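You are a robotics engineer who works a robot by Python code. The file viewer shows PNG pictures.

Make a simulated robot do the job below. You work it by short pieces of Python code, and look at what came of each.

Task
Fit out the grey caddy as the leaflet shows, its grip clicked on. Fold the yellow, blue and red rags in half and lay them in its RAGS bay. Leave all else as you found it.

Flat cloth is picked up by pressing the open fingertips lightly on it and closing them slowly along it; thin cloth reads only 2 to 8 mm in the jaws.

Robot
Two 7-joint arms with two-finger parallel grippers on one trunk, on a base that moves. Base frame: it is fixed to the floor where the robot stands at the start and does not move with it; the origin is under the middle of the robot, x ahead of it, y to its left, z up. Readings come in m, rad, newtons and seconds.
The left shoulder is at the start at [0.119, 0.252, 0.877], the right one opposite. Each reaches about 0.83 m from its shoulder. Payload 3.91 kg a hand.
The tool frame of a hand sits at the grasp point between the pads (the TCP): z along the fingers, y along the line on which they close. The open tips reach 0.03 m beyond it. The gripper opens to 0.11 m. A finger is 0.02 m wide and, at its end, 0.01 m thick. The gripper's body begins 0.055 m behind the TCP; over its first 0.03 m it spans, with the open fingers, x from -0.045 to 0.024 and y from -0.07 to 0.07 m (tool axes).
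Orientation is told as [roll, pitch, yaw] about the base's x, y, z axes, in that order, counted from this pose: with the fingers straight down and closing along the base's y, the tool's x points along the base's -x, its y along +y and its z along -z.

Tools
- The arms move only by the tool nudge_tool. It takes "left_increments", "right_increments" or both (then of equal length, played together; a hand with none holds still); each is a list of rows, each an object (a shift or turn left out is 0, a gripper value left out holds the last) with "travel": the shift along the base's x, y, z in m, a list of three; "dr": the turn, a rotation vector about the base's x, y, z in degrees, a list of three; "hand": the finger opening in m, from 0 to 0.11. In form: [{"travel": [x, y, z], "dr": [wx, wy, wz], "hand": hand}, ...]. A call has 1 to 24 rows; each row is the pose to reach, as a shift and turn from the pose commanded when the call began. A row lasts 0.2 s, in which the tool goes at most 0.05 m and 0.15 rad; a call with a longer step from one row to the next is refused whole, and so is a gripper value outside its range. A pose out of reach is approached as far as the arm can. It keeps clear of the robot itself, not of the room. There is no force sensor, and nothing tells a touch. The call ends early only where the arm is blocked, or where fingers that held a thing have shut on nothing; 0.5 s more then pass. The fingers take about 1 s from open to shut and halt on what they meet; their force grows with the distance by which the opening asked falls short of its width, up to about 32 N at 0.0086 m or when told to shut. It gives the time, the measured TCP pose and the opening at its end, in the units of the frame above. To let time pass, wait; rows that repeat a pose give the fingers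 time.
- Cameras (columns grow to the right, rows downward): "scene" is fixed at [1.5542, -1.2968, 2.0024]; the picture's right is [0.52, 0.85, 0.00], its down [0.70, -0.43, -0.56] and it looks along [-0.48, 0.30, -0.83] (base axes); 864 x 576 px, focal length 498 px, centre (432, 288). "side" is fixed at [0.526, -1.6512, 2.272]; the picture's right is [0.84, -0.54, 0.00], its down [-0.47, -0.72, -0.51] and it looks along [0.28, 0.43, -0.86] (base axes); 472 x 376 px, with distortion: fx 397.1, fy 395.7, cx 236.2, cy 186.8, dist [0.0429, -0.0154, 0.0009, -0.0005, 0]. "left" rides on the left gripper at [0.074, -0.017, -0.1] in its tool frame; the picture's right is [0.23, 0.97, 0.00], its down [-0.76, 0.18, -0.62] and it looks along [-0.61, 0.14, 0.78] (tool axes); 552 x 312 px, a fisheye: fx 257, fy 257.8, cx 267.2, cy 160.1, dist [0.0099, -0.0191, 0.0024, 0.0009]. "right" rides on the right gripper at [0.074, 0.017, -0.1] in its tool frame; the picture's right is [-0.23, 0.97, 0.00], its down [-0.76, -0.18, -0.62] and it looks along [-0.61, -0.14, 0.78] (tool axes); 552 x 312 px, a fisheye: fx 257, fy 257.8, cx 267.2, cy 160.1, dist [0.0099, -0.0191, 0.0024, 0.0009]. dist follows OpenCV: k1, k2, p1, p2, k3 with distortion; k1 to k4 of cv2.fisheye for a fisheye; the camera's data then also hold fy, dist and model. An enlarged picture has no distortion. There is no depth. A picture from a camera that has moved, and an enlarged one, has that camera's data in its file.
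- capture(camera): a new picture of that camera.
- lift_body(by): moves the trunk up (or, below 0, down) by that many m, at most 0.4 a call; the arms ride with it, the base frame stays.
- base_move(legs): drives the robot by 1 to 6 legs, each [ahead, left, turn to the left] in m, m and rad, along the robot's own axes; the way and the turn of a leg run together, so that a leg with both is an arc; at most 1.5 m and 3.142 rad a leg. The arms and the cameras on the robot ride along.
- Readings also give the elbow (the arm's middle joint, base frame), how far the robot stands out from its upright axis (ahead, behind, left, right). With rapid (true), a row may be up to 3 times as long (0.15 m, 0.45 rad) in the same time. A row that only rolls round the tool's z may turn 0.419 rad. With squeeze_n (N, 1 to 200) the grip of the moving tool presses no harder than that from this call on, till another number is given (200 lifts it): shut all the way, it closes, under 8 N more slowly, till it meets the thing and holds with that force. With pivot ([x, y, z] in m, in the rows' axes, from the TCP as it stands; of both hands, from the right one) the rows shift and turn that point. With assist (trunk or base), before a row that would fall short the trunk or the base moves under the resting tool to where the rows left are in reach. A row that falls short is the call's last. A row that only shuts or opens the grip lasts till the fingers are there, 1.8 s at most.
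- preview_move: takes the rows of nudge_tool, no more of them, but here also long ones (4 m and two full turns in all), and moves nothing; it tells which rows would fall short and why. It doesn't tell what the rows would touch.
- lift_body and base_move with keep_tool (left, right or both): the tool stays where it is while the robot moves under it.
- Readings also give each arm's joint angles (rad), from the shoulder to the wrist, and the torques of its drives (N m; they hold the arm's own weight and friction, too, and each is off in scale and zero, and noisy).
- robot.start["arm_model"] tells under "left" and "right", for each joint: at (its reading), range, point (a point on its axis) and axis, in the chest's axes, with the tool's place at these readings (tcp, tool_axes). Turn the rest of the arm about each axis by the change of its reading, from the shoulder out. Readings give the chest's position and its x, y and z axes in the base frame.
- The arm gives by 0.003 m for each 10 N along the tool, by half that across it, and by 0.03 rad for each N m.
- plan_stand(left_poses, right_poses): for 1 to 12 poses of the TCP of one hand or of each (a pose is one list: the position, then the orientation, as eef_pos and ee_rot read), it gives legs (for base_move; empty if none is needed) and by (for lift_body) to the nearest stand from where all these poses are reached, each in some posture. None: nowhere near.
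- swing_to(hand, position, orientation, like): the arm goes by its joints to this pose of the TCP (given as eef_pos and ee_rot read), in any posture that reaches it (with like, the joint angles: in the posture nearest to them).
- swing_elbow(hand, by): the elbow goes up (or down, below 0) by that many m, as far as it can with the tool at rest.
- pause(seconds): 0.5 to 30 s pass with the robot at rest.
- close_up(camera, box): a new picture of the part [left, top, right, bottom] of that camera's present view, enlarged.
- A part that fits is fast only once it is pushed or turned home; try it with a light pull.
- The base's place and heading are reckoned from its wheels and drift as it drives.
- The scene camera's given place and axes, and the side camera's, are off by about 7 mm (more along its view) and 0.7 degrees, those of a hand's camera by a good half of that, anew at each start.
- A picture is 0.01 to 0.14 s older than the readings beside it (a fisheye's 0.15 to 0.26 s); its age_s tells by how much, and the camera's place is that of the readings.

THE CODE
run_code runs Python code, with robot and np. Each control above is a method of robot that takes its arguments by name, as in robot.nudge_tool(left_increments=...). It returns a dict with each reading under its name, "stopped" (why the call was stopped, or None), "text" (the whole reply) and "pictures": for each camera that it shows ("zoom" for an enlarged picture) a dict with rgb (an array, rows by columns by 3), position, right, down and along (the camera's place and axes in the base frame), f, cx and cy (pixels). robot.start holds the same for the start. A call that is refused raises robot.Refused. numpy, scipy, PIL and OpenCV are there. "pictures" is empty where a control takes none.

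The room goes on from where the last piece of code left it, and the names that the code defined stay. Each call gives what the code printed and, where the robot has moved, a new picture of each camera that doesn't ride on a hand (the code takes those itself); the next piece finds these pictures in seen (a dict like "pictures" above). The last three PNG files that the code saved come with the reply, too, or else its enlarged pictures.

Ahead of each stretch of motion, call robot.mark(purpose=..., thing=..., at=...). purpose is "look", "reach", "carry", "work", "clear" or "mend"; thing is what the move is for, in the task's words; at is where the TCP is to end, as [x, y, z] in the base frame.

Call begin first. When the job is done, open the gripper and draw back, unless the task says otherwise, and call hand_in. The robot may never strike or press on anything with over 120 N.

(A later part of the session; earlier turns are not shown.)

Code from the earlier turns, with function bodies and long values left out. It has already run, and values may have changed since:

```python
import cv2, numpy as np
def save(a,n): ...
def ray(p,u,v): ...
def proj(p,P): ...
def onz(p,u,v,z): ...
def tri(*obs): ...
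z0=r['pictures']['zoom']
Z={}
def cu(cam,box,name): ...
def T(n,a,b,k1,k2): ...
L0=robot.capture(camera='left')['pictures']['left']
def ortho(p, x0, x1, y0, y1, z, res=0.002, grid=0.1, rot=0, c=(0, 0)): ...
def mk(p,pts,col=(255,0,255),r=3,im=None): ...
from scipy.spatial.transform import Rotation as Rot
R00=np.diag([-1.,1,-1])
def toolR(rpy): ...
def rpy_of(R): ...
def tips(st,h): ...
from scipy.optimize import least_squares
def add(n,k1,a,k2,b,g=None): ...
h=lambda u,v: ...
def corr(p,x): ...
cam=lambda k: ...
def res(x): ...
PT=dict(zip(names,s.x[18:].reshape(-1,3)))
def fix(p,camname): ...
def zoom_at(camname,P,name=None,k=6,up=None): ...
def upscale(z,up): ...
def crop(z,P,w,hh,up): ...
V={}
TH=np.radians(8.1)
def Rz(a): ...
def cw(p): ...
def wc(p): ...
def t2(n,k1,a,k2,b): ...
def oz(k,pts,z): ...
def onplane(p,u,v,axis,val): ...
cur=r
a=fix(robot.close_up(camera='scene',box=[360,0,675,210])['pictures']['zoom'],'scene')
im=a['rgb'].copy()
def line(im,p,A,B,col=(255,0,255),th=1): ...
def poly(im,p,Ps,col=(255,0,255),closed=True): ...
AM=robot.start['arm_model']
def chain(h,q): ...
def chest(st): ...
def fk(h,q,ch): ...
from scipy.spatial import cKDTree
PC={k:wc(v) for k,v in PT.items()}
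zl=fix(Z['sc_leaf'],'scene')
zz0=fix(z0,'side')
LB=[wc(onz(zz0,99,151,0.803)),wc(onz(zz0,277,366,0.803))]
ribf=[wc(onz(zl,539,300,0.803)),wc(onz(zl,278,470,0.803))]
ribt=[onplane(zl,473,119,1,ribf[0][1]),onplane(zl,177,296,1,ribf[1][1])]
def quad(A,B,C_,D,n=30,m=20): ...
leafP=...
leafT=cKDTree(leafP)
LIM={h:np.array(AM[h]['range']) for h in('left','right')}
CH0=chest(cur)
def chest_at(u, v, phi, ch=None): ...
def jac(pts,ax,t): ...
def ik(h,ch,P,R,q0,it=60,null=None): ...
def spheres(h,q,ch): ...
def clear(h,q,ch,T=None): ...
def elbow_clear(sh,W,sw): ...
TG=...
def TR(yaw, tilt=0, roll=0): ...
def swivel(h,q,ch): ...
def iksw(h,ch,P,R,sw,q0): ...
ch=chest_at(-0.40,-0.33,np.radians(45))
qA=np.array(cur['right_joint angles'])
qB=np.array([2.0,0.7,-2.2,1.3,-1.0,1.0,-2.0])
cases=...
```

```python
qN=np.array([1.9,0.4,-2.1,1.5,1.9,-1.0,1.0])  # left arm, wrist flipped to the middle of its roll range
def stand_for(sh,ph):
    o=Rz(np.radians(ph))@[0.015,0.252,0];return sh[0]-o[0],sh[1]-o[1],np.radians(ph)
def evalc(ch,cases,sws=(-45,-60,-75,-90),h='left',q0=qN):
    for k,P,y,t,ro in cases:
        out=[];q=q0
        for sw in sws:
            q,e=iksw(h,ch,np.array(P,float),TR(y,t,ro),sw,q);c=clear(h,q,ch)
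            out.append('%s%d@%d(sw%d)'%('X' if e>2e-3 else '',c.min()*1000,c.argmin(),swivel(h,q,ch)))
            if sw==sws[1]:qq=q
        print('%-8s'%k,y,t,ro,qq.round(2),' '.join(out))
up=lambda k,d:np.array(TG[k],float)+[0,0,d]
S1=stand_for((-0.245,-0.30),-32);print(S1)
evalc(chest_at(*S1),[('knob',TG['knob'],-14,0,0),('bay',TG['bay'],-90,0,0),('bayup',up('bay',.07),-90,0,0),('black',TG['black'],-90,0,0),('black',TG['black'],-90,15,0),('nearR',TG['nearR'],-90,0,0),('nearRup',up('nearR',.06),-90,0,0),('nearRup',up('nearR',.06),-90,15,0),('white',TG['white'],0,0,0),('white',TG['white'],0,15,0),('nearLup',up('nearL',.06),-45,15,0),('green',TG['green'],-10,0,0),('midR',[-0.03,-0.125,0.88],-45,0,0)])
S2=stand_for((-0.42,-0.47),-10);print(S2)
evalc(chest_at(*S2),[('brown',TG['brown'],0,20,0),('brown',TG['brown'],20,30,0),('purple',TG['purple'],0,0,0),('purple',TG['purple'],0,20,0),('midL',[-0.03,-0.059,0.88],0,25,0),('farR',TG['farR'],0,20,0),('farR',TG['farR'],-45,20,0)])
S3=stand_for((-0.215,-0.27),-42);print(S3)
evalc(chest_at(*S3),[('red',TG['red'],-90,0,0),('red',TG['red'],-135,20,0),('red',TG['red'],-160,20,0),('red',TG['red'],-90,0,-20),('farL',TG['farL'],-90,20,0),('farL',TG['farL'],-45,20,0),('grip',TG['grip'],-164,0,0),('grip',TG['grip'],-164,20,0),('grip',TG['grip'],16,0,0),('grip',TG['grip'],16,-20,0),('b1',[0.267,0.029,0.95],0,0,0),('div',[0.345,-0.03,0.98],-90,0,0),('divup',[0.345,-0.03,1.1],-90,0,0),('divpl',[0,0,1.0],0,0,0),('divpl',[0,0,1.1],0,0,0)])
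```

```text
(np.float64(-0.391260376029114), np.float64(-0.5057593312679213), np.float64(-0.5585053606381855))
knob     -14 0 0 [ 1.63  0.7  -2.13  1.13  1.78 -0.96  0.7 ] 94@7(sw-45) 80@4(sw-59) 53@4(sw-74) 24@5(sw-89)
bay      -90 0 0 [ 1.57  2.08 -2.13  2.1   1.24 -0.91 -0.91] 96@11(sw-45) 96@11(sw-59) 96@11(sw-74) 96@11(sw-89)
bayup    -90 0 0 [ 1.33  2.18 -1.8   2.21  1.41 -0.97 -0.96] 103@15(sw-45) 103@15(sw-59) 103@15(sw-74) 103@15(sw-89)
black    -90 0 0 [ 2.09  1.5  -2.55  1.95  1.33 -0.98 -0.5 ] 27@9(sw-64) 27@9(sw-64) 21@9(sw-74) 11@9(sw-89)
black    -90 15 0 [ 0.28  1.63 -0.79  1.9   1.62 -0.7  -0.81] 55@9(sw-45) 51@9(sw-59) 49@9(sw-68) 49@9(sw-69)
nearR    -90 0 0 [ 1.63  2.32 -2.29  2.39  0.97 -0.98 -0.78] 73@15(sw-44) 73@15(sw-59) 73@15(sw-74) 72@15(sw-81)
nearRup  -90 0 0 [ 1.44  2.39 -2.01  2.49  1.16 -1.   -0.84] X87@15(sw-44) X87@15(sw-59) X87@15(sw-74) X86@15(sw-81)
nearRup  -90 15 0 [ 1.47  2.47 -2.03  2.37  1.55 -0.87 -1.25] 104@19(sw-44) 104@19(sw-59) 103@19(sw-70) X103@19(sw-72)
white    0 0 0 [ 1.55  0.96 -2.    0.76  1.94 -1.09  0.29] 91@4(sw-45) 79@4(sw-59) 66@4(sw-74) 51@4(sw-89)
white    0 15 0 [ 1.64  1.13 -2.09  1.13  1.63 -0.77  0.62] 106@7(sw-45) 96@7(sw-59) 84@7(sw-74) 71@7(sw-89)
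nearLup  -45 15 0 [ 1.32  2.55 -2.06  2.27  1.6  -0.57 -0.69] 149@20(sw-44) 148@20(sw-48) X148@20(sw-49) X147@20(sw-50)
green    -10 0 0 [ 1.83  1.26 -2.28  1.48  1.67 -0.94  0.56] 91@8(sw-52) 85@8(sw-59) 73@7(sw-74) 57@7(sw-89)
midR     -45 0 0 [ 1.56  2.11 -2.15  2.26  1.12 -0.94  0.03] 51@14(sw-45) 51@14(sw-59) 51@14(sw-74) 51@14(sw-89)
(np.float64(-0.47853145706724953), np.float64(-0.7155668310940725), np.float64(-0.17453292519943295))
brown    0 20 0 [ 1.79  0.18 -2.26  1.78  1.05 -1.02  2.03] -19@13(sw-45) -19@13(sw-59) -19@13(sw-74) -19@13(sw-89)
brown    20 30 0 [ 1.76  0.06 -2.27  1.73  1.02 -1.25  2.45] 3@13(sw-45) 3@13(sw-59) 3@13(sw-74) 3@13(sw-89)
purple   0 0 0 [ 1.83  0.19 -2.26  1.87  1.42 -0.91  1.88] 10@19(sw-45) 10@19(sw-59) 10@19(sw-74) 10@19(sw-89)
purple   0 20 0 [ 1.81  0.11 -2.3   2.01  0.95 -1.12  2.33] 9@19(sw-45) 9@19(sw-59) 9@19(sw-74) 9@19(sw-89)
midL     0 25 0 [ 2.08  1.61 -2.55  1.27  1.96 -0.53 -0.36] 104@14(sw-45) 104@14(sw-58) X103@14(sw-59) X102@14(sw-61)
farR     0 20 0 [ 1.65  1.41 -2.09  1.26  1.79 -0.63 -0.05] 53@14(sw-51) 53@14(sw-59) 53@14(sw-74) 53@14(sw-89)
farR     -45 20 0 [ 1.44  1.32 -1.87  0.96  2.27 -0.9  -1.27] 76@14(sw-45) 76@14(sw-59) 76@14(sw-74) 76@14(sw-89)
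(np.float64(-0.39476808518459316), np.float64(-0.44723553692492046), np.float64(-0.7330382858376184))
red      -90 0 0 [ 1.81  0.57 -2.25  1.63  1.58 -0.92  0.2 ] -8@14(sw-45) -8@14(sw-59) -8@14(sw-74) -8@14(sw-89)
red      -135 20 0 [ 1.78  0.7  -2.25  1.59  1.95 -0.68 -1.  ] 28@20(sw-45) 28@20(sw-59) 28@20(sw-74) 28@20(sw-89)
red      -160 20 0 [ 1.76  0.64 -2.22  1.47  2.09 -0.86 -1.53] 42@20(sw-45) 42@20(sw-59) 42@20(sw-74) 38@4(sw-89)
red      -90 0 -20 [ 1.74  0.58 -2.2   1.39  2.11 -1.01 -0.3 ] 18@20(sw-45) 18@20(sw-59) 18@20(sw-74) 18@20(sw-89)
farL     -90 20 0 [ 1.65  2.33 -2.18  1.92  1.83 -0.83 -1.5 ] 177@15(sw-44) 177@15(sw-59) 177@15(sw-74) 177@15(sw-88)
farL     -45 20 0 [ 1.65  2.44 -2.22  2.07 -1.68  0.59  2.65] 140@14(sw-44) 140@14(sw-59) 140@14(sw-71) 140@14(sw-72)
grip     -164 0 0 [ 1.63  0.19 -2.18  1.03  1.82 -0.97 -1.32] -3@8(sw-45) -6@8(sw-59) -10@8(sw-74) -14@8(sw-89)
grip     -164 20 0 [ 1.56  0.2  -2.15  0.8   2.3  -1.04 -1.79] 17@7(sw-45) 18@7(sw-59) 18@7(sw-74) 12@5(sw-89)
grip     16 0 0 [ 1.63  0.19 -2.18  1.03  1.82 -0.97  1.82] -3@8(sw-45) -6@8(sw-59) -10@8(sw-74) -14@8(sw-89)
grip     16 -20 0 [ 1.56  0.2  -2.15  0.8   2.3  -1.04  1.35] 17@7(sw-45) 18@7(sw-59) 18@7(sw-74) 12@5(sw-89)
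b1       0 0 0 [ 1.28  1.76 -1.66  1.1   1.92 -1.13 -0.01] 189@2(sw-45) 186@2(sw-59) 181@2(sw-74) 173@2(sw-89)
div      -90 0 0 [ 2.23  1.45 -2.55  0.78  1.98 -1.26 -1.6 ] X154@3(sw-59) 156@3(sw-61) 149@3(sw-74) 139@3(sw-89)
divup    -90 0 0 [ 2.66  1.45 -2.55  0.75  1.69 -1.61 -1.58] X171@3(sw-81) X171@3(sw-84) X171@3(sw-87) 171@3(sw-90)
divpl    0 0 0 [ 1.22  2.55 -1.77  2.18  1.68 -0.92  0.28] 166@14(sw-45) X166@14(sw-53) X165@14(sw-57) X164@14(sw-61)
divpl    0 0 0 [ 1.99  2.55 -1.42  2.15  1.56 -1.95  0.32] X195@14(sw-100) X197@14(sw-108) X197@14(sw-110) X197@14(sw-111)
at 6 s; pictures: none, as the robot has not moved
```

```python
def ikq1(h,ch,P,R,q1,q0):
    def f(q):
        pts,ax,t,Rt=fk(h,q,ch);return np.r_[P-t,0.3*Rot.from_matrix(R@Rt.T).as_rotvec(),0.004*(q[0]-q1),0.002*(q[2]+2.05)]
    s=least_squares(f,np.clip(q0,LIM[h][:,0]+.03,LIM[h][:,1]-.03),bounds=(LIM[h][:,0]+.02,LIM[h][:,1]-.02),max_nfev=60)
    return s.x,np.linalg.norm(s.fun[:6])
qNR=np.array([1.7,0.6,-2.1,1.5,1.9,-1.0,1.0])
def evalq(ch,cases,h='left',q1s=(1.75,1.4)):
    for k,P,y,t,ro in cases:
        out=[];q=qN
        for q1 in q1s:
            q,e=ikq1(h,ch,np.array(P,float),TR(y,t,ro),q1,q);c=clear(h,q,ch);pts=fk(h,q,ch)[0]
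            out.append('%s%d@%d/arm%d(ez%.2f)'%('X' if e>2e-3 else '',c.min()*1000,c.argmin(),c[:13].min()*1000,pts[3][2]))
            if q1==q1s[0]:qq=q
        print('%-8s'%k,y,t,ro,qq.round(2),'L%.3f'%np.linalg.norm(pts[5]-pts[1]),' '.join(out))
S1=stand_for((-0.25,-0.27),-20);print(S1)
evalq(chest_at(*S1),[('knob',TG['knob'],-14,0,0),('bay',TG['bay'],-90,0,0),('bayup',up('bay',.07),-90,0,0),('black',TG['black'],-90,20,0),('black',TG['black'],-120,20,0),('nearR',TG['nearR'],-90,20,0),('nearRup',up('nearR',.06),-120,20,0),('white',TG['white'],0,20,0),('nearLup',up('nearL',.06),-90,20,0),('green',TG['green'],-60,20,0),('midR',[-0.03,-0.125,0.88],-90,20,0)])
evalq(chest_at(*S1),[('grip',TG['grip'],16,0,0)],'right')
for sh,ph in(((-0.45,-0.52),-5),((-0.43,-0.56),-10)):
  S2=stand_for(sh,ph);print(S2)
  evalq(chest_at(*S2),[('brown',TG['brown'],65,30,0),('brown',TG['brown'],80,30,0),('purple',TG['purple'],65,25,0),('midL',[-0.03,-0.059,0.88],45,30,0),('farR',TG['farR'],0,25,0),('farR',TG['farR'],-25,25,0)])
for sh,ph in(((-0.23,-0.2),-25),((-0.235,-0.25),-18)):
  S3=stand_for(sh,ph);print(S3)
  evalq(chest_at(*S3),[('red',TG['red'],-160,20,0),('red',TG['red'],180,20,0),('farL',TG['farL'],-90,20,0),('b1',[0.267,0.029,0.95],0,0,0),('b1p',[0.11,-0.047,0.93],0,0,0),('div',[0.345,-0.03,0.98],-90,0,0),('divup',[0.33,-0.03,1.04],-90,0,0),('divpl',[0,0,1.0],0,0,0),('divpl',[0,0,1.08],0,0,0)])
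  evalq(chest_at(*S3),[('grip',TG['grip'],16,0,0)],'right')
```

```text
(np.float64(-0.35028446542985714), np.float64(-0.5016722382881639), np.float64(-0.3490658503988659))
knob     -14 0 0 [ 1.65  0.39 -2.21  1.03  1.87 -0.95  0.68] L0.587 79@4/arm79(ez1.20) 50@4/arm50(ez1.16)
bay      -90 0 0 [ 1.72  1.86 -2.21  2.15  1.17 -1.02 -0.83] L0.359 96@11/arm96(ez1.23) 96@11/arm96(ez1.25)
bayup    -90 0 0 [ 1.76  1.99 -1.99  2.26  1.29 -1.26 -0.91] L0.328 103@15/arm110(ez1.24) 103@15/arm110(ez1.27)
black    -90 20 0 [ 1.71  1.37 -2.17  1.89  1.65 -0.71 -0.84] L0.425 64@9/arm64(ez1.23) 63@9/arm63(ez1.21)
black    -120 20 0 [ 1.72  1.28 -2.16  1.77  1.84 -0.88 -1.46] L0.451 70@9/arm70(ez1.23) 68@9/arm68(ez1.21)
nearR    -90 20 0 [ 1.73  2.2  -2.3   2.28  1.43 -0.86 -1.23] L0.323 101@15/arm134(ez1.23) 101@15/arm134(ez1.28)
nearRup  -120 20 0 [ 1.75  2.21 -2.07  2.34  1.58 -1.23 -1.67] L0.305 85@19/arm133(ez1.23) 85@19/arm133(ez1.29)
white    0 20 0 [ 1.69  0.89 -2.16  1.2   1.48 -0.7   0.82] L0.562 96@7/arm96(ez1.22) 87@7/arm87(ez1.19)
nearLup  -90 20 0 [ 1.75  2.39 -2.03  2.21  1.66 -1.16 -1.5 ] L0.342 168@19/arm207(ez1.24) 168@19/arm207(ez1.30)
green    -60 20 0 [ 1.71  1.17 -2.15  1.56  1.73 -0.63 -0.42] L0.497 92@8/arm92(ez1.23) 88@8/arm88(ez1.20)
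midR     -90 20 0 [ 1.72  2.   -2.23  2.15  1.55 -0.84 -1.19] L0.358 98@15/arm125(ez1.23) 98@15/arm125(ez1.27)
grip     16 0 0 [ 1.67  0.09 -2.22  1.21  1.74 -0.93  0.46] L0.561 26@9/arm26(ez1.20) 29@9/arm29(ez1.15)
(np.float64(-0.4869061676437861), np.float64(-0.769733727777905), np.float64(-0.08726646259971647))
brown    65 30 0 [ 1.7   0.02 -2.19  1.47  1.35 -1.43  2.77] L0.515 32@8/arm32(ez1.21) 17@8/arm17(ez1.15)
brown    80 30 0 [ 1.69 -0.01 -2.19  1.36  1.5  -1.46  2.9 ] L0.536 25@8/arm25(ez1.21) 10@8/arm10(ez1.15)
purple   65 25 0 [ 1.6   0.15 -2.06  1.79  1.22 -1.54  2.98] L0.448 34@19/arm59(ez1.18) 34@19/arm53(ez1.14)
midL     45 30 0 [ 1.69  1.37 -2.22  1.17  1.32 -0.53  1.  ] L0.567 66@16/arm84(ez1.22) 66@16/arm84(ez1.21)
farR     0 25 0 [ 1.66  1.2  -2.24  0.94  2.3  -0.56 -0.5 ] L0.598 51@14/arm68(ez1.22) 51@14/arm69(ez1.20)
farR     -25 25 0 [ 1.58  1.09 -2.3   0.65  2.8  -0.82 -1.29] L0.626 63@14/arm83(ez1.20) 63@14/arm84(ez1.19)
(np.float64(-0.48853145706724954), np.float64(-0.8055668310940726), np.float64(-0.17453292519943295))
brown    65 30 0 [ 1.7   0.23 -2.18  1.65  1.28 -1.45  2.85] L0.479 23@8/arm23(ez1.21) 10@8/arm10(ez1.15)
brown    80 30 0 [ 1.9   0.01 -2.51  1.55  1.72 -1.17  2.98] L0.500 47@8/arm47(ez1.27) 47@8/arm47(ez1.27)
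purple   65 25 0 [ 1.48  0.39 -1.93  1.94  1.07 -1.68  2.98] L0.411 34@19/arm48(ez1.15) 34@19/arm47(ez1.14)
midL     45 30 0 [ 1.68  1.46 -2.28  1.05  1.57 -0.46  0.76] L0.583 66@16/arm84(ez1.22) 66@16/arm84(ez1.22)
farR     0 25 0 [ 1.63  1.28 -2.31  0.81  2.59 -0.6  -0.76] L0.612 51@14/arm68(ez1.21) 51@14/arm68(ez1.20)
farR     -25 25 0 [ 1.31  1.12 -2.03  0.34  2.84 -1.01 -1.42] L0.641 62@14/arm64(ez1.16) 63@14/arm63(ez1.16)
(np.float64(-0.350094418764206), np.float64(-0.42205028840712533), np.float64(-0.4363323129985824))
red      -160 20 0 [ 1.69  0.14 -2.17  1.16  2.19 -0.97 -1.62] L0.569 42@20/arm52(ez1.21) 38@7/arm38(ez1.16)
red      180 20 0 [ 1.68  0.07 -2.18  1.03  2.22 -1.12 -1.98] L0.586 49@15/arm49(ez1.21) 35@7/arm35(ez1.16)
farL     -90 20 0 [ 1.73  1.95 -2.2   2.05  1.63 -0.83 -1.18] L0.385 177@15/arm196(ez1.23) 177@15/arm196(ez1.26)
b1       0 0 0 [ 1.78  1.42 -1.96  1.23  1.7  -1.23  0.22] L0.558 218@2/arm218(ez1.24) 217@2/arm217(ez1.23)
b1p      0 0 0 [ 1.76  1.77 -1.99  2.01  1.39 -1.2   0.71] L0.394 155@14/arm172(ez1.24) 155@14/arm172(ez1.25)
div      -90 0 0 [ 1.79  1.12 -1.97  0.88  1.82 -1.31 -1.41] L0.605 189@3/arm189(ez1.24) 182@3/arm182(ez1.22)
divup    -90 0 0 [ 1.85  1.22 -1.79  1.04  1.66 -1.48 -1.33] L0.585 202@2/arm202(ez1.26) 197@2/arm197(ez1.24)
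divpl    0 0 0 [ 1.78  2.23 -1.8   2.32  1.42 -1.43  0.54] L0.310 166@14/arm215(ez1.24) 166@14/arm215(ez1.30)
divpl    0 0 0 [ 1.81  2.24 -1.52  2.34  1.61 -1.67  0.54] L0.305 188@14/arm238(ez1.24) 188@14/arm238(ez1.31)
grip     16 0 0 [ 1.65  0.11 -2.22  1.06  1.83 -0.95  0.19] L0.582 6@9/arm6(ez1.20) 9@9/arm9(ez1.15)
(np.float64(-0.3271381303269141), np.float64(-0.4850309871907545), np.float64(-0.3141592653589793))
red      -160 20 0 [ 1.7   0.18 -2.15  1.33  2.1  -0.95 -1.59] L0.541 42@20/arm57(ez1.22) 40@7/arm40(ez1.16)
red      180 20 0 [ 1.7   0.11 -2.16  1.23  2.12 -1.08 -1.93] L0.557 49@15/arm57(ez1.21) 40@7/arm40(ez1.16)
farL     -90 20 0 [ 1.73  1.88 -2.17  1.92  1.75 -0.89 -1.4 ] L0.417 177@15/arm196(ez1.23) 177@15/arm196(ez1.26)
b1       0 0 0 [ 1.77  1.29 -1.99  1.05  1.79 -1.23  0.03] L0.584 195@2/arm195(ez1.24) 193@2/arm193(ez1.22)
b1p      0 0 0 [ 1.77  1.71 -1.98  1.91  1.43 -1.2   0.54] L0.420 155@14/arm172(ez1.24) 155@14/arm172(ez1.25)
div      -90 0 0 [ 1.77  0.96 -2.03  0.66  1.93 -1.31 -1.61] L0.625 155@3/arm155(ez1.24) 149@3/arm149(ez1.22)
divup    -90 0 0 [ 1.85  1.09 -1.84  0.86  1.72 -1.46 -1.5 ] L0.607 179@3/arm179(ez1.26) 170@3/arm170(ez1.24)
divpl    0 0 0 [ 1.78  2.15 -1.78  2.19  1.45 -1.43  0.36] L0.348 166@14/arm215(ez1.24) 166@14/arm215(ez1.29)
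divpl    0 0 0 [ 1.82  2.16 -1.53  2.2   1.6  -1.67  0.36] L0.344 188@14/arm238(ez1.24) 188@14/arm238(ez1.30)
grip     16 0 0 [ 1.68  0.23 -2.2   1.38  1.63 -0.92  0.56] L0.531 33@9/arm33(ez1.21) 35@9/arm35(ez1.15)
at 6 s; pictures: none, as the robot has not moved
```

```python
def sim(h,ch,q0,poses,n=12):
    q=np.array(q0,float);out=[]
    _,_,P0,R0_=fk(h,q,ch)
    for P,R in poses:
        rv=Rot.from_matrix(R@R0_.T).as_rotvec();cm=9;em=0
        for s in np.linspace(0,1,n+1)[1:]:
            q,e=ik(h,ch,P0+(np.array(P)-P0)*s,Rot.from_rotvec(rv*s).as_matrix()@R0_,q);c=clear(h,q,ch)
            if c.min()<cm:cm=c.min();ci=c.argmin()
            em=max(em,e)
        P0,R0_=np.array(P,float),R
        print(np.round(P,3),q.round(2),'err%.3f'%em,'clr%d@%d'%(cm*1000,ci),'elb',fk(h,q,ch)[0][3].round(3))
    return q
S1=(-0.352,-0.50,np.radians(-20));ch=chest_at(*S1)
Ph=np.array([0.2,-0.42,1.15])
for sw in(-55,-70,-85):
    q,e=iksw('left',ch,Ph,TR(-14),sw,[2.0,0.6,-1.8,1.4,1.7,-1.6,0.8]);print(sw,q.round(2),e,swivel('left',q,ch))
    sim('left',ch,q,[([0.258,-0.466,0.95],TR(-14)),(TG['knob'],TR(-14)),([0.258,-0.466,0.94],TR(-14)),([0.17,-0.26,0.95],TR(-45)),([0,-0.092,0.94],TR(-90)),(TG['bay'],TR(-90))])
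```

```text
-55 [ 2.46  0.63 -2.36  1.62  2.14 -1.27  0.78] 1.0272452829768026e-09 -55.00000307137464
[ 0.258 -0.466  0.95 ] [ 1.97  0.41 -2.38  1.23  2.07 -1.    0.69] err0.000 clr140@16 elb [ 0.079 -0.268  1.295]
[ 0.258 -0.466  0.838] [ 1.71  0.33 -2.38  1.01  2.05 -0.88  0.63] err0.000 clr86@7 elb [ 0.08  -0.295  1.214]
[ 0.258 -0.466  0.94 ] [ 1.95  0.4  -2.38  1.22  2.07 -0.98  0.69] err0.000 clr89@7 elb [ 0.08  -0.27   1.288]
[ 0.17 -0.26  0.95] [ 2.23  1.06 -2.55  1.84  1.67 -0.99  0.2 ] err0.000 clr73@16 elb [ 0.004 -0.061  1.307]
[ 0.    -0.092  0.94 ] [ 2.22  2.12 -2.27  2.26  1.2  -1.5  -0.98] err0.000 clr34@14 elb [-0.27   0.054  1.161]
[ 0.    -0.092  0.872] [ 2.26  2.07 -2.53  2.15  1.09 -1.3  -0.96] err0.000 clr96@11 elb [-0.256  0.053  1.157]
-70 [ 2.28  0.74 -2.06  1.62  1.95 -1.44  0.87] 1.2539012212602819e-09 -70.00000269818929
[ 0.258 -0.466  0.95 ] [ 1.85  0.5  -2.12  1.23  1.84 -1.14  0.76] err0.000 clr129@7 elb [ 0.081 -0.244  1.262]
[ 0.258 -0.466  0.838] [ 1.62  0.4  -2.13  1.01  1.81 -0.99  0.68] err0.000 clr72@4 elb [ 0.077 -0.275  1.191]
[ 0.258 -0.466  0.94 ] [ 1.83  0.49 -2.12  1.22  1.83 -1.12  0.75] err0.000 clr77@4 elb [ 0.082 -0.247  1.257]
[ 0.17 -0.26  0.95] [ 2.05  1.15 -2.29  1.84  1.57 -1.11  0.21] err0.000 clr73@16 elb [-0.005 -0.045  1.275]
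[ 0.    -0.092  0.94 ] [ 2.08  2.06 -2.2   2.26  1.24 -1.41 -0.95] err0.000 clr34@14 elb [-0.262  0.06   1.188]
[ 0.    -0.092  0.872] [ 2.1   1.97 -2.45  2.15  1.13 -1.19 -0.9 ] err0.000 clr96@11 elb [-0.237  0.06   1.188]
-85 [ 2.03  0.79 -1.7   1.62  1.77 -1.63  0.92] 6.977663609282701e-09 -85.00000590413192
[ 0.258 -0.466  0.95 ] [ 1.69  0.56 -1.81  1.23  1.61 -1.3   0.78] err0.000 clr97@4 elb [ 0.079 -0.228  1.221]
[ 0.258 -0.466  0.838] [ 1.49  0.45 -1.84  1.01  1.57 -1.13  0.7 ] err0.000 clr48@4 elb [ 0.07  -0.259  1.16 ]
[ 0.258 -0.466  0.94 ] [ 1.67  0.55 -1.81  1.22  1.6  -1.28  0.78] err0.000 clr52@4 elb [ 0.079 -0.23   1.216]
[ 0.17 -0.26  0.95] [ 1.75  1.22 -1.89  1.84  1.48 -1.26  0.2 ] err0.000 clr73@16 elb [-0.015 -0.033  1.238]
[ 0.    -0.092  0.94 ] [ 1.68  1.97 -1.95  2.26  1.3  -1.22 -0.89] err0.000 clr34@14 elb [-0.24   0.066  1.244]
[ 0.    -0.092  0.872] [ 1.64  1.84 -2.15  2.15  1.18 -1.   -0.81] err0.000 clr96@11 elb [-0.201  0.062  1.239]
at 6 s; pictures: none, as the robot has not moved
```

```python
def c2body(S,P,R):  # caddy frame -> robot's own axes at stand S
    return Rz(-S[2])@(np.array(P)-[S[0],S[1],0]),Rz(-S[2])@R
def show(r,keys=('left',)):
    global cur;cur=r
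    for h_ in keys: print(h_,'pos',np.round(r[h_+'_eef_pos'],4),'rot',np.degrees(r[h_+'_ee_rot']).round(1),'w',r[h_+'_grip_width'],'q',np.round(r[h_+'_joint angles'],2),'elb',np.round(r[h_+'_elbow'],3))
    print('base',r['robot x, y, heading'],'chest',r['chest position'],'t',r['clock'],'stopped',r['stopped'])
q,e=iksw('left',ch,Ph,TR(-14),-65,[2.0,0.6,-1.8,1.4,1.7,-1.6,0.8])
Pb,Rb=c2body(S1,Ph,TR(-14));print(Pb,rpy_of(Rb),q)
robot.mark(purpose='reach',thing='insert board of the caddy',at=[1.1616,-1.1689,0.838])
r=robot.swing_to(hand='left',position=Pb.tolist(),orientation=rpy_of(Rb).tolist(),like=q.tolist());show(r)
d=cw([-0.68,-0.47,0])-[-0.0009,-0.0021,0];print(d)
r=robot.base_move(legs=[[float(d[0]),float(d[1]),0.0]]);show(r,('left','right'));print(r['pictures'].keys())
```

```text
[0.4913 0.264  1.15  ] [0.     0.     0.1047] [ 2.3446  0.7047 -2.1657  1.6187  2.0086 -1.3838  0.8431]
left pos [0.4914 0.264  1.1505] rot [-0.1  0.1  6.1] w 0.11 q [ 2.28  0.73 -2.08  1.61  1.96 -1.43  0.86] elb [0.25  0.454 1.372]
base [-0.0009, -0.0021, 0.0] chest [-0.0056, -0.0001, 1.2524] t 11.6 stopped None
[ 0.2347 -1.3033  0.    ]
left pos [ 0.7305 -1.0357  1.1504] rot [0.  0.2 7. ] w 0.11 q [ 2.28  0.73 -2.08  1.61  1.96 -1.43  0.86] elb [ 0.486 -0.849  1.371]
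right pos [ 0.7135 -1.6091  0.9781] rot [-0.1  0.3  1. ] w 0.11 q [-0.86  2.52  0.48  1.73  2.01 -0.83  0.68] elb [ 0.518 -1.738  1.368]
base [0.2419, -1.3098, 0.021] chest [0.2384, -1.3086, 1.2523] t 23.0 stopped None
dict_keys([])
at 23 s; pictures: scene, side
```

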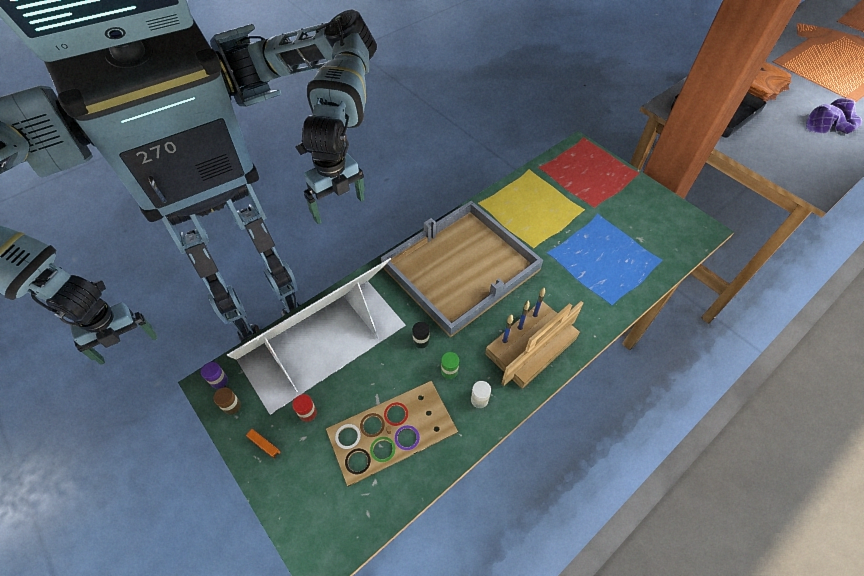

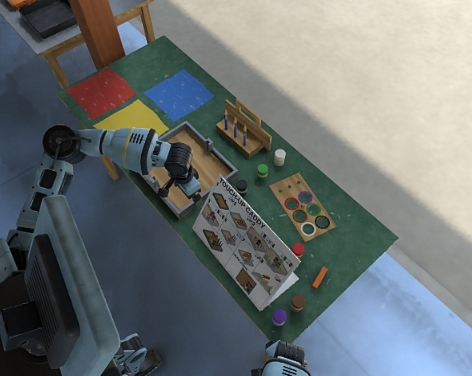

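```python
a=zoom_at('scene',cur['left_eef_pos'],'a');b=zoom_at('scene',cur['right_eef_pos'],'b');c=zoom_at('side',cur['left_eef_pos'],'c')
ia=mk(a,tips(cur,'left'));ib=mk(b,tips(cur,'right'));ic=mk(c,tips(cur,'left'))
save(np.vstack([ia,ib]),'a.png');save(ic,'c.png')
print(proj(a,tips(cur,'left')),proj(b,tips(cur,'right'))+[0,576],proj(c,tips(cur,'left')))
Lc=robot.capture(camera='left')['pictures']['left'];save(upscale(Lc,2)['rgb'],'b.png')
```

```text
[[339.7527 417.2696]
 [312.8246 387.6504]
 [317.9862 429.2531]
 [291.1372 399.4566]
 [570.7797 290.0772]
 [543.0709 262.3077]
 [591.0471 278.919 ]
 [563.275  251.3089]] [[ 333.4436  990.7939]
 [ 321.2799  951.4712]
 [ 306.4913 1003.5643]
 [ 294.5125  964.034 ]
 [ 620.6774  854.6983]
 [ 606.6148  817.5534]
 [ 645.9778  842.7106]
 [ 631.7542  805.7546]] [[633.005  544.8142]
 [574.0741 586.8299]
 [655.2918 569.9778]
 [596.2959 612.2474]
 [396.3675 277.6307]
 [338.1682 316.9984]
 [375.6002 254.1827]
 [317.4688 293.3222]]
at 23 s; pictures: a.png, c.png, b.png
```

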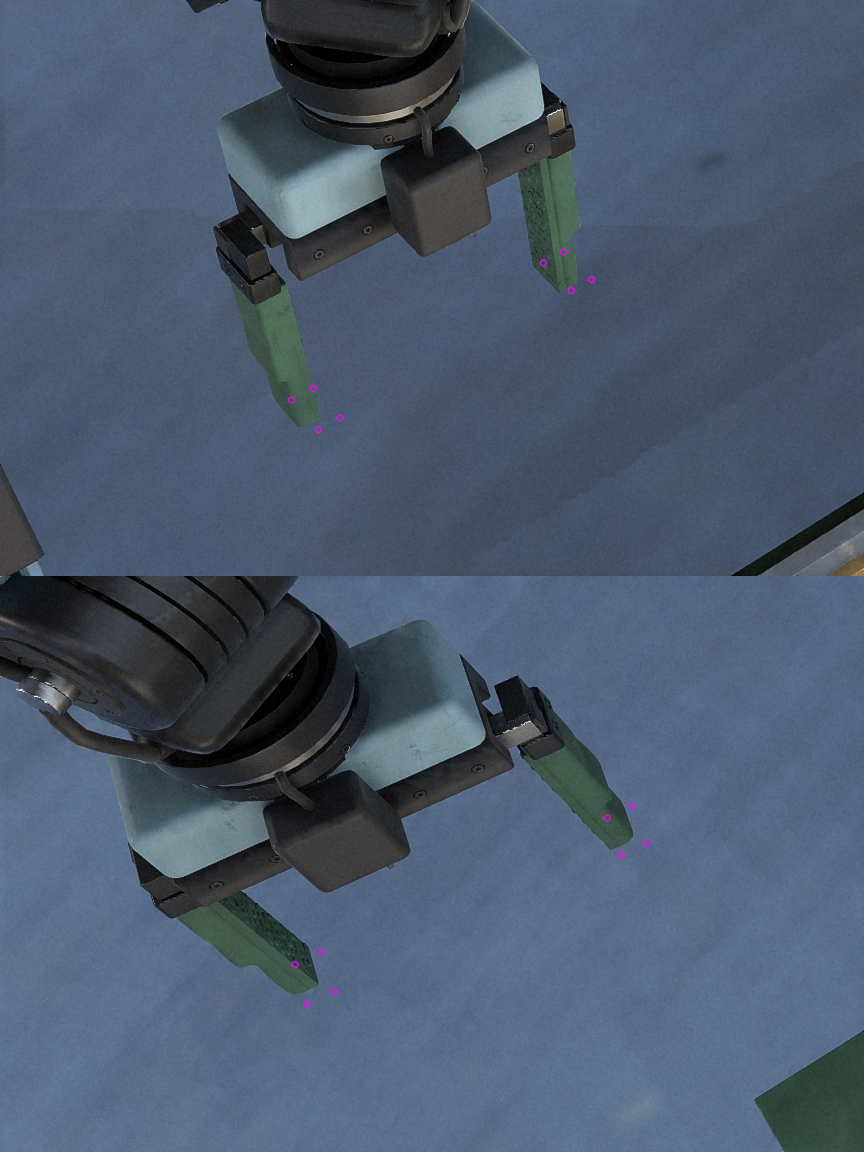

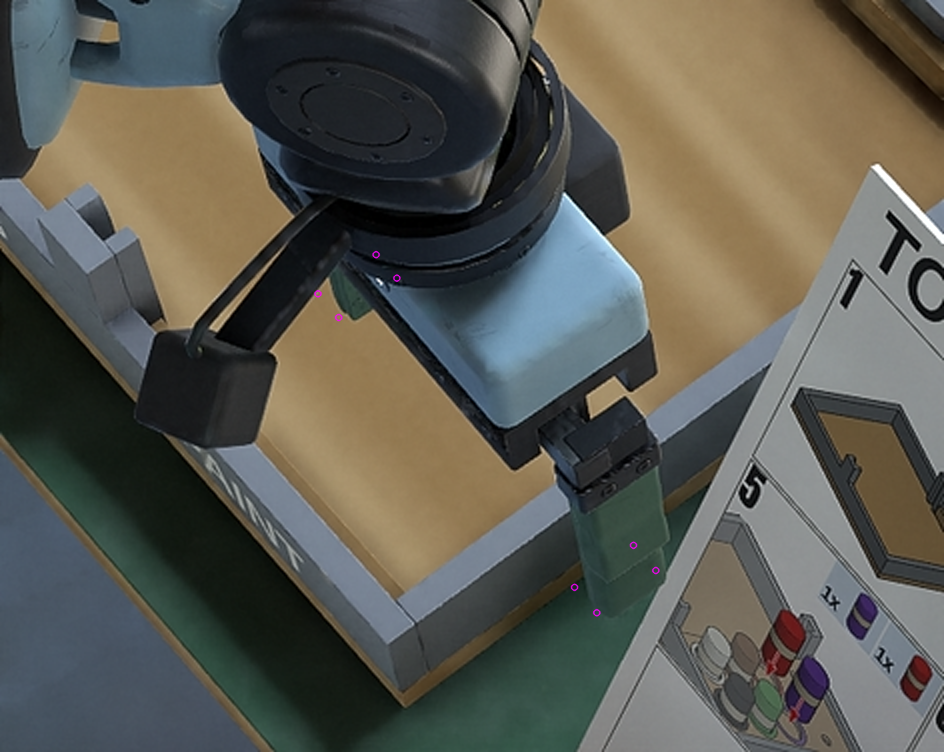

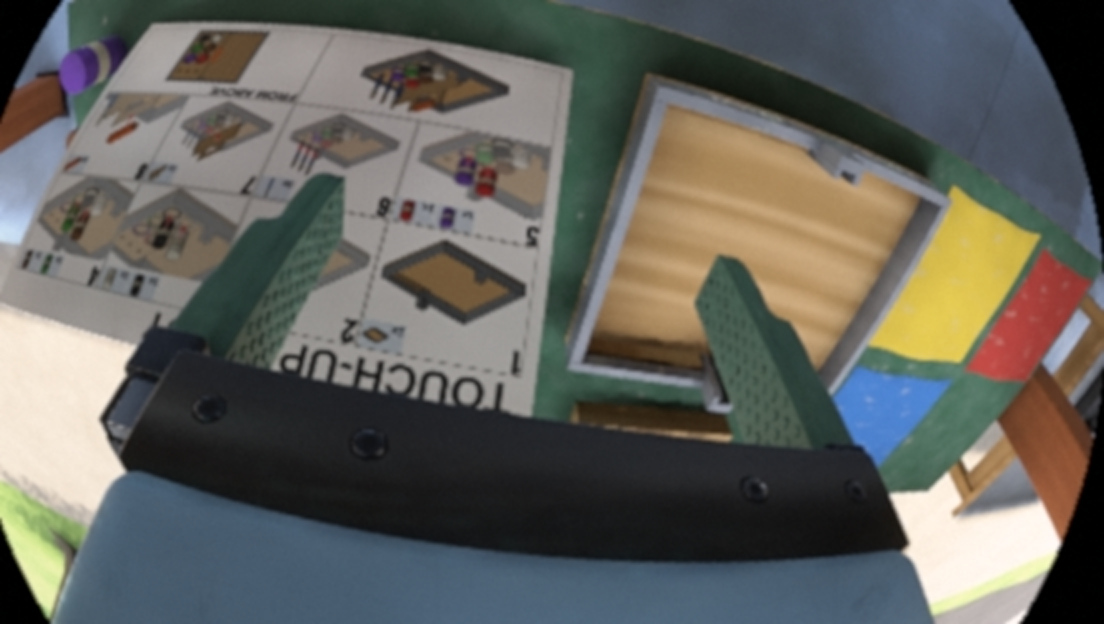

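```python
def stand_now():
    x,y,a=cur['robot x, y, heading'];p=wc([x,y,0]);return p[0],p[1],a-TH
def leg_to(S,frm=None):
    s=stand_now() if frm is None else frm;dth=S[2]-s[2];d=Rz(-(s[2]+dth/2))@[S[0]-s[0],S[1]-s[1],0]/np.sinc(dth/2/np.pi)
    return [float(d[0]),float(d[1]),float(dth)]
lg=leg_to(S1);print(stand_now(),lg)
r=robot.base_move(legs=[lg]);show(r,('left','right'));print(stand_now(),wc(r['left_eef_pos']))
Lc=robot.capture(camera='left')['pictures']['left'];save(upscale(Lc,2)['rgb'],'b.png')
```

```text
(np.float64(-0.6725609650066611), np.float64(-0.47552399140491536), np.float64(-0.12037166941154069)) [0.31815636377609946, 0.05085858036782743, -0.2286941809873252]
left pos [ 1.094  -1.1273  1.1506] rot [-0.1  0.1 -5.9] w 0.11 q [ 2.28  0.73 -2.08  1.61  1.96 -1.43  0.86] elb [ 0.898 -0.892  1.371]
right pos [ 0.9497 -1.6821  0.9789] rot [ -0.1   0.3 -11.8] w 0.11 q [-0.86  2.52  0.48  1.73  2.01 -0.83  0.68] elb [ 0.731 -1.765  1.369]
base [0.5575, -1.2871, -0.212] chest [0.553, -1.2835, 1.2525] t 25.8 stopped None
(np.float64(-0.35691104066633245), np.float64(-0.4975188831742504), np.float64(-0.3533716694115407)) [ 0.1968 -0.4149  1.1506]
at 26 s; pictures: scene, side, b.png
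```

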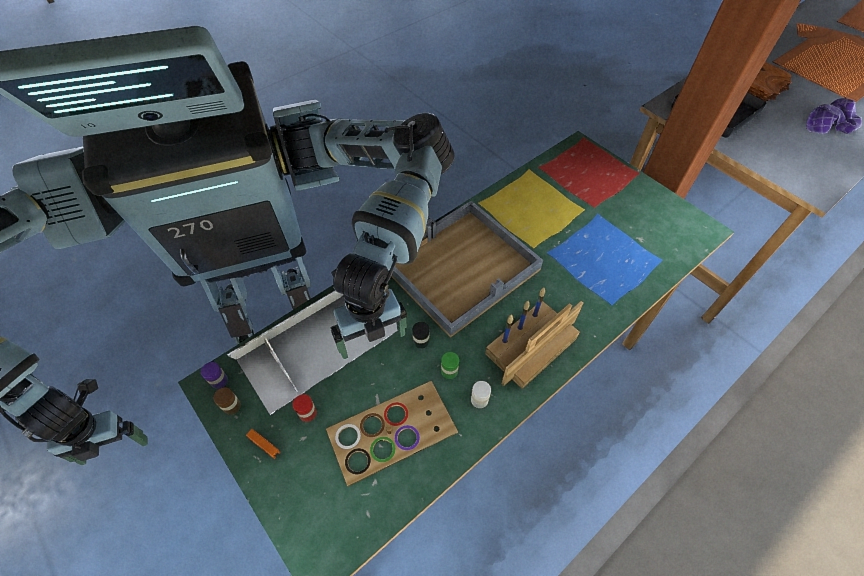

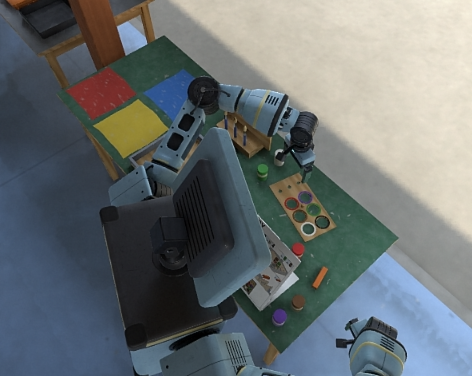

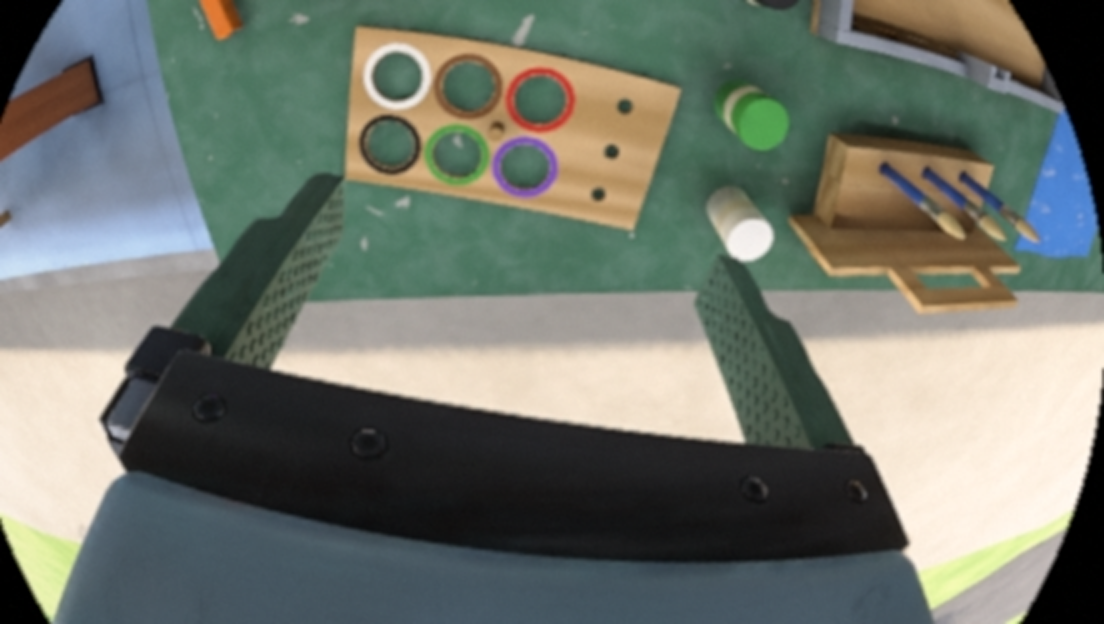

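```python
def pix_rays(p,W,H):
    u,v=np.meshgrid(np.arange(W,dtype=np.float64),np.arange(H,dtype=np.float64))
    x=(u-p['cx'])/p['f'];y=(v-p['cy'])/p.get('fy',p['f'])
    if 'fish' in str(p.get('model','')):
        td=np.hypot(x,y);k=p['dist'];th=td.copy()
        for _ in range(8): th=td/(1+k[0]*th**2+k[1]*th**4+k[2]*th**6+k[3]*th**8)
        s=np.sin(th)/np.maximum(td,1e-9);x=x*s;y=y*s;z=np.cos(th)
    else: z=np.ones_like(x)
    return x[...,None]*p['right']+y[...,None]*p['down']+z[...,None]*p['along']
def mosaic(camname,box=(30,0,552,200),up=3,tile=(150,86)):
    base=robot.capture(camera=camname)['pictures'][camname]
    q=dict(base);l,t,r_,b=box;q['rgb']=base['rgb'][t:b,l:r_];q['cx']=base['cx']-l;q['cy']=base['cy']-t;q=upscale(q,up)
    H,W=q['rgb'].shape[:2];D=pix_rays(q,W,H).reshape(-1,3)
    acc=q['rgb'].astype(float)*1e-4;wt=np.full((H,W,1),1e-4)
    nx=int(np.ceil((r_-l-tile[0])/(tile[0]*0.85)))+1;ny=int(np.ceil((b-t-tile[1])/(tile[1]*0.85)))+1
    for x in np.linspace(l,max(l,r_-tile[0]),max(nx,1)):
        for y in np.linspace(t,max(t,b-tile[1]),max(ny,1)):
            z=robot.close_up(camera=camname,box=[int(x),int(y),min(int(x)+tile[0],552),min(int(y)+tile[1],312)])['pictures']['zoom']
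            uv=proj(z,z['position']+D).reshape(H,W,2).astype(np.float32);hh,ww=z['rgb'].shape[:2]
            m=np.clip(np.minimum(np.minimum(uv[...,0],ww-1-uv[...,0]),np.minimum(uv[...,1],hh-1-uv[...,1])),0,30)*((D@z['along']).reshape(H,W)>0.1)
            im=cv2.remap(z['rgb'],np.clip(uv[...,0],-5,3000),np.clip(uv[...,1],-5,3000),cv2.INTER_CUBIC)
            acc+=im*m[...,None];wt+=m[...,None]
    q['rgb']=(acc/wt).clip(0,255).astype(np.uint8);q['st']=cur;q['hand']=camname;q['z']={k:v for k,v in z.items() if k!='rgb'}
    return q
M={}
M['m1']=mosaic('left',box=(90,0,540,170));save(M['m1']['rgb'],'m.png');print(M['m1']['z'])
a=zoom_at('scene',cur['left_eef_pos'],'a');save(mk(a,tips(cur,'left')),'a.png');print(proj(a,tips(cur,'left')))
```

```text
{'position': array([ 1.0193, -1.1362,  1.2508]), 'right': array([-0.1262,  0.9921, -0.0012]), 'down': array([0.7772, 0.0996, 0.6214]), 'along': array([ 0.6166,  0.0775, -0.7835]), 'f': 383.5, 'cx': -198.6, 'cy': 367.5, 'age_s': 0.218}
[[293.4358 420.7484]
 [271.5683 371.8247]
 [264.8278 432.7738]
 [243.1971 383.6031]
 [598.7362 292.4155]
 [574.4326 246.0894]
 [625.6648 281.0961]
 [601.1545 234.9957]]
at 26 s; pictures: m.png, a.png
```

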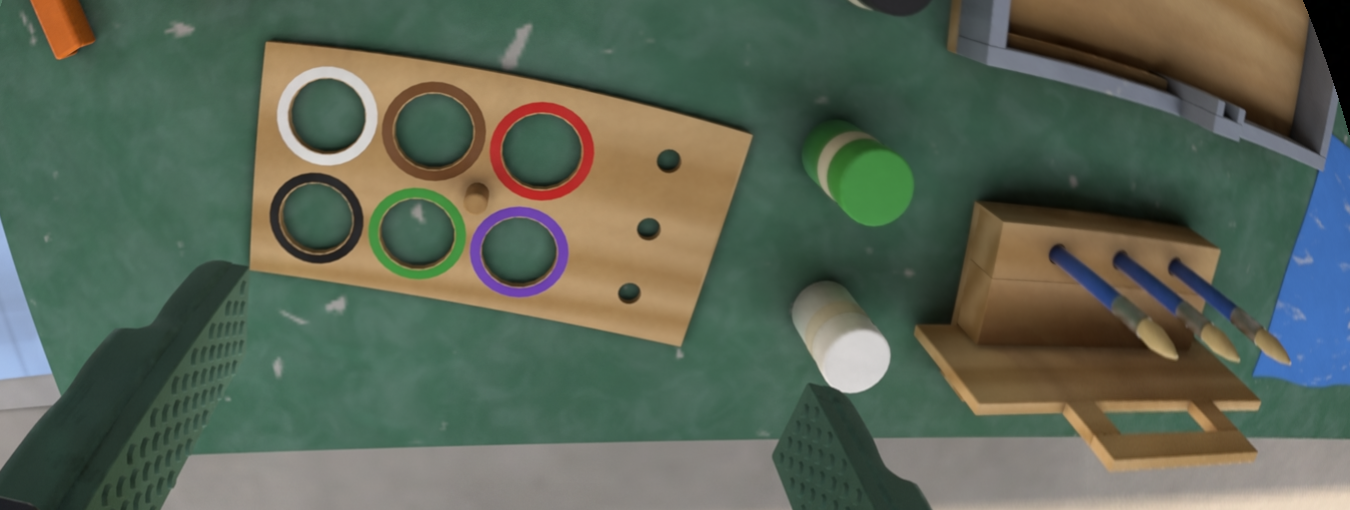

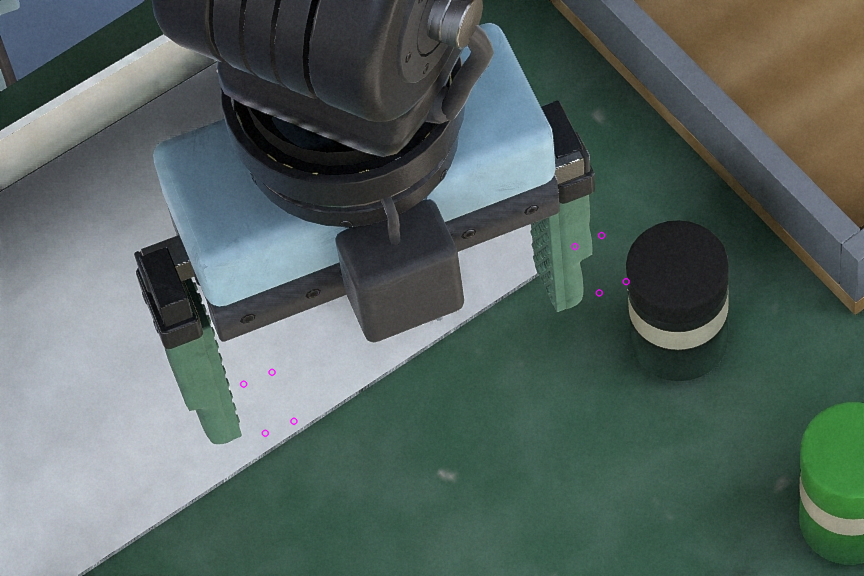

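```python
def told(st,h): return np.array(st[h+'_eef_pos']),toolR(st[h+'_ee_rot'])
def cam_in_tool(p,h,st):
    P,R=told(st,h);return R.T@(p['position']-P),R.T@np.array([p['right'],p['down'],p['along']]).T
print(cam_in_tool(M['m1'],'left',cur)); print(cam_in_tool(L0,'left',robot.start))
t1=mosaic('left',box=(130,70,210,150),up=7,tile=(92,52));t2_=mosaic('left',box=(320,110,400,190),up=7,tile=(92,52));M['t1']=t1;M['t2']=t2_
save(np.hstack([mk(t1,tips(cur,'left')),mk(t2_,tips(cur,'left'))]),'m.png')
print(proj(t1,tips(cur,'left'))[:4],proj(t2_,tips(cur,'left'))[4:]+[560,0])
```

```text
(array([ 0.0736, -0.0167, -0.1   ]), array([[ 0.2275, -0.7616, -0.6069],
       [ 0.9739,  0.1777,  0.1421],
       [-0.0003, -0.6233,  0.782 ]]))
(array([ 0.0734, -0.0166, -0.0999]), array([[ 0.2268, -0.762 , -0.6065],
       [ 0.974 ,  0.1777,  0.141 ],
       [ 0.0004, -0.6227,  0.7824]]))
[[309.5186 352.1261]
 [319.0108 141.6518]
 [202.7424 333.9042]
 [205.1418 124.3927]] [[738.4569 303.8909]
 [824.9517 126.3986]
 [830.0545 323.6287]
 [919.6824 151.3069]]
at 26 s; pictures: m.png
```

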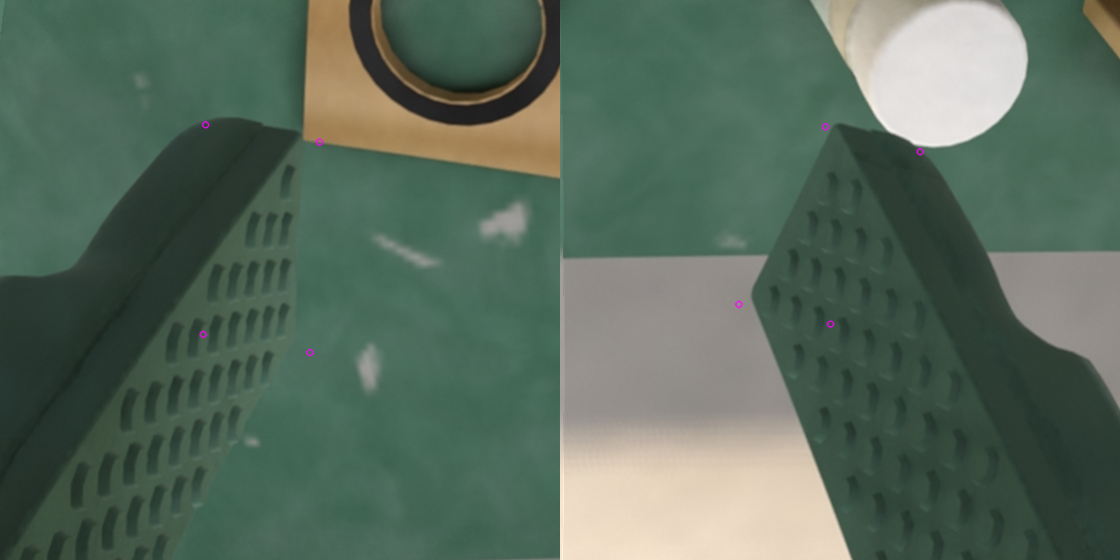

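```python
# --- joint estimate: hand-eye (per hand), stand offset (per stand), small arm error (per pose)
POSES={};OBS=[];STANDS=[];stand_id='S1'
def newpose(name,h,st=None):
    st=cur if st is None else st
    POSES[name]=dict(h=h,P=told(st,h)[0],R=told(st,h)[1],w=st[h+'_grip_width'],stand=stand_id,base=np.array(st['robot x, y, heading']))
    if stand_id not in STANDS: STANDS.append(stand_id)
def ob_world(pose,view,uv,Pw,sig=1.0): OBS.append(('w',pose,view,np.array(uv,float),np.array(Pw,float),sig))   # hand cam sees world point
def ob_tool(pose,view,uv,Pt,sig=1.0): OBS.append(('t',pose,view,np.array(uv,float),np.array(Pt,float),sig))    # hand cam sees tool point
def ob_fixed(pose,view,uv,Pt,sig=1.0): OBS.append(('f',pose,view,np.array(uv,float),np.array(Pt,float),sig))   # fixed cam sees tool point
HE={'left':np.zeros(6),'right':np.zeros(6)};SO={};PE={};FSCALE={'left':0.,'right':0.}
def standT(x,base):
    R=Rz(x[3]);c=np.array([base[0],base[1],0]);return R,c+x[:3]-R@c
def true_pose(ps,so,pe):
    Rs,ts=standT(so,ps['base']);return Rs@ps['P']+ts+pe[:3],Rot.from_rotvec(pe[3:]).as_matrix()@Rs@ps['R']
def handview(view,ps,he,Pt,Rt):
    # camera as told, in told tool axes -> corrected mount -> on the true tool
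    c=ps['R'].T@(view['position']-ps['P'])+he[:3];A=Rot.from_rotvec(he[3:]).as_matrix()@ps['R'].T@np.array([view['right'],view['down'],view['along']]).T
    q=dict(view);q['position']=Pt+Rt@c;A=Rt@A;q['right'],q['down'],q['along']=A.T;return q
def solve(verbose=True):
    pn=list(POSES);nS=len(STANDS)
    def un(x): return {'left':x[:6],'right':x[6:12]},dict(zip(STANDS,x[12:12+4*nS].reshape(-1,4))),dict(zip(pn,x[12+4*nS:].reshape(-1,6)))
    groups={}
    for o in OBS: groups.setdefault((o[0],o[1],id(o[2])),[]).append(o)
    def f(x):
        he,so,pe=un(x);r=[]
        for (kind,pose,_),os_ in groups.items():
            ps=POSES[pose];view=os_[0][2];Pt,Rt=true_pose(ps,so[ps['stand']],pe[pose]);X=np.array([o[4] for o in os_]);uv=np.array([o[3] for o in os_]);sg=np.array([o[5] for o in os_])[:,None]
            if kind!='w':X=Pt+X@Rt.T
            v=view if kind=='f' else handview(view,ps,he[ps['h']],Pt,Rt)
            dist=np.linalg.norm(X-v['position'],axis=1)[:,None]
            r.append(((proj(v,X)-uv)*dist/v['f']/(sg*0.001)).ravel())
        for k in he:r.append(np.r_[he[k][:3]/0.004,he[k][3:]/0.007])
        for k in so:r.append(so[k]/[0.05,0.05,0.003,0.05])
        for k in pe:r.append(np.r_[pe[k][:3]/0.0015,pe[k][3:]/0.004])
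        return np.concatenate(r)
    x0=np.r_[HE['left'],HE['right'],np.ravel([SO.get(k,np.zeros(4)) for k in STANDS]),np.ravel([PE.get(k,np.zeros(6)) for k in pn])]
    s=least_squares(f,x0,x_scale=0.005,loss='soft_l1',f_scale=1.5);he,so,pe=un(s.x);HE.update(he);SO.update(so);PE.update(pe)
    if verbose:
        print('HE',HE);print('SO',SO[stand_id]);print('PE',pn[-1],PE[pn[-1]]);i=0
        for (kind,pose,_),os_ in groups.items():
            n=2*len(os_)
            if pose==pn[-1]:print(kind,pose,(np.hypot(*s.fun[i:i+n].reshape(-1,2).T)*[o[5] for o in os_]).round(1))
            i+=n
def TP(pose): ps=POSES[pose];return true_pose(ps,SO[ps['stand']],PE.get(pose,np.zeros(6)))
def HV(pose,view): ps=POSES[pose];return handview(view,ps,HE[ps['h']],*TP(pose))
newpose('p1','left');m=M['m1']
for n,uv in [('i4',(266,41)),('i1',(753,135)),('i2',(682,346)),('i3',(250,270)),('ih1',(668.5,160)),('ih2',(648.5,228.5)),('ih3',(629,293)),('hwht',(327.5,116)),('hbrn',(434,131)),('hred',(542,151)),('hblk',(316.5,218)),('hgrn',(417.5,233)),('hpur',(519,252)),('knob',(477,202)),('green',(876,187)),('white',(857,359)),('b3t',(1177,359)),('b2t',(1239,361)),('b1t',(1290,363))]: ob_world('p1',m,uv,PT[n],0.7)
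ob_world('p1',m,(987,65),cw([0.1558,-0.1792,0.849]),0.7);ob_world('p1',m,(1322,171),cw([0.1558,0.1792,0.849]),1.0)
for v,uv,pt in[(t1,(303,131),[.01,-.055,.03]),(t1,(293,330),[-.01,-.055,.03]),(t2_,(276,122),[.01,.055,.03]),(t2_,(190,296),[-.01,.055,.03])]: ob_tool('p1',v,uv,pt,0.3)
ob_fixed('p1',V['a'],(242,436),[-.01,-.055,.03],0.7);ob_fixed('p1',V['a'],(557,311),[-.01,.055,.03],0.7)
solve();print(wc(TP('p1')[0]),np.degrees(rpy_of(TP('p1')[1])))
```

```text
HE {'left': array([-0.0019,  0.0006,  0.0027,  0.0004, -0.0043, -0.002 ]), 'right': array([-0.,  0.,  0., -0., -0., -0.])}
SO [-0.0033 -0.007   0.0036 -0.0186]
PE p1 [-0.     -0.      0.0007 -0.0001 -0.0003 -0.0001]
w p1 [1.  0.4 1.7 0.8 0.6 0.2 0.1 0.4 0.1 0.1 0.3 0.6 0.2 0.1 1.2 0.6 0.5 0.4
 0.8 0.7 0.6]
t p1 [0.6 0.8]
t p1 [0.4 0.3]
f p1 [0.3 0.9]
[ 0.1939 -0.4317  1.1549] [-0.1176  0.0968 -6.9737]
at 26 s; pictures: none, as the robot has not moved
```

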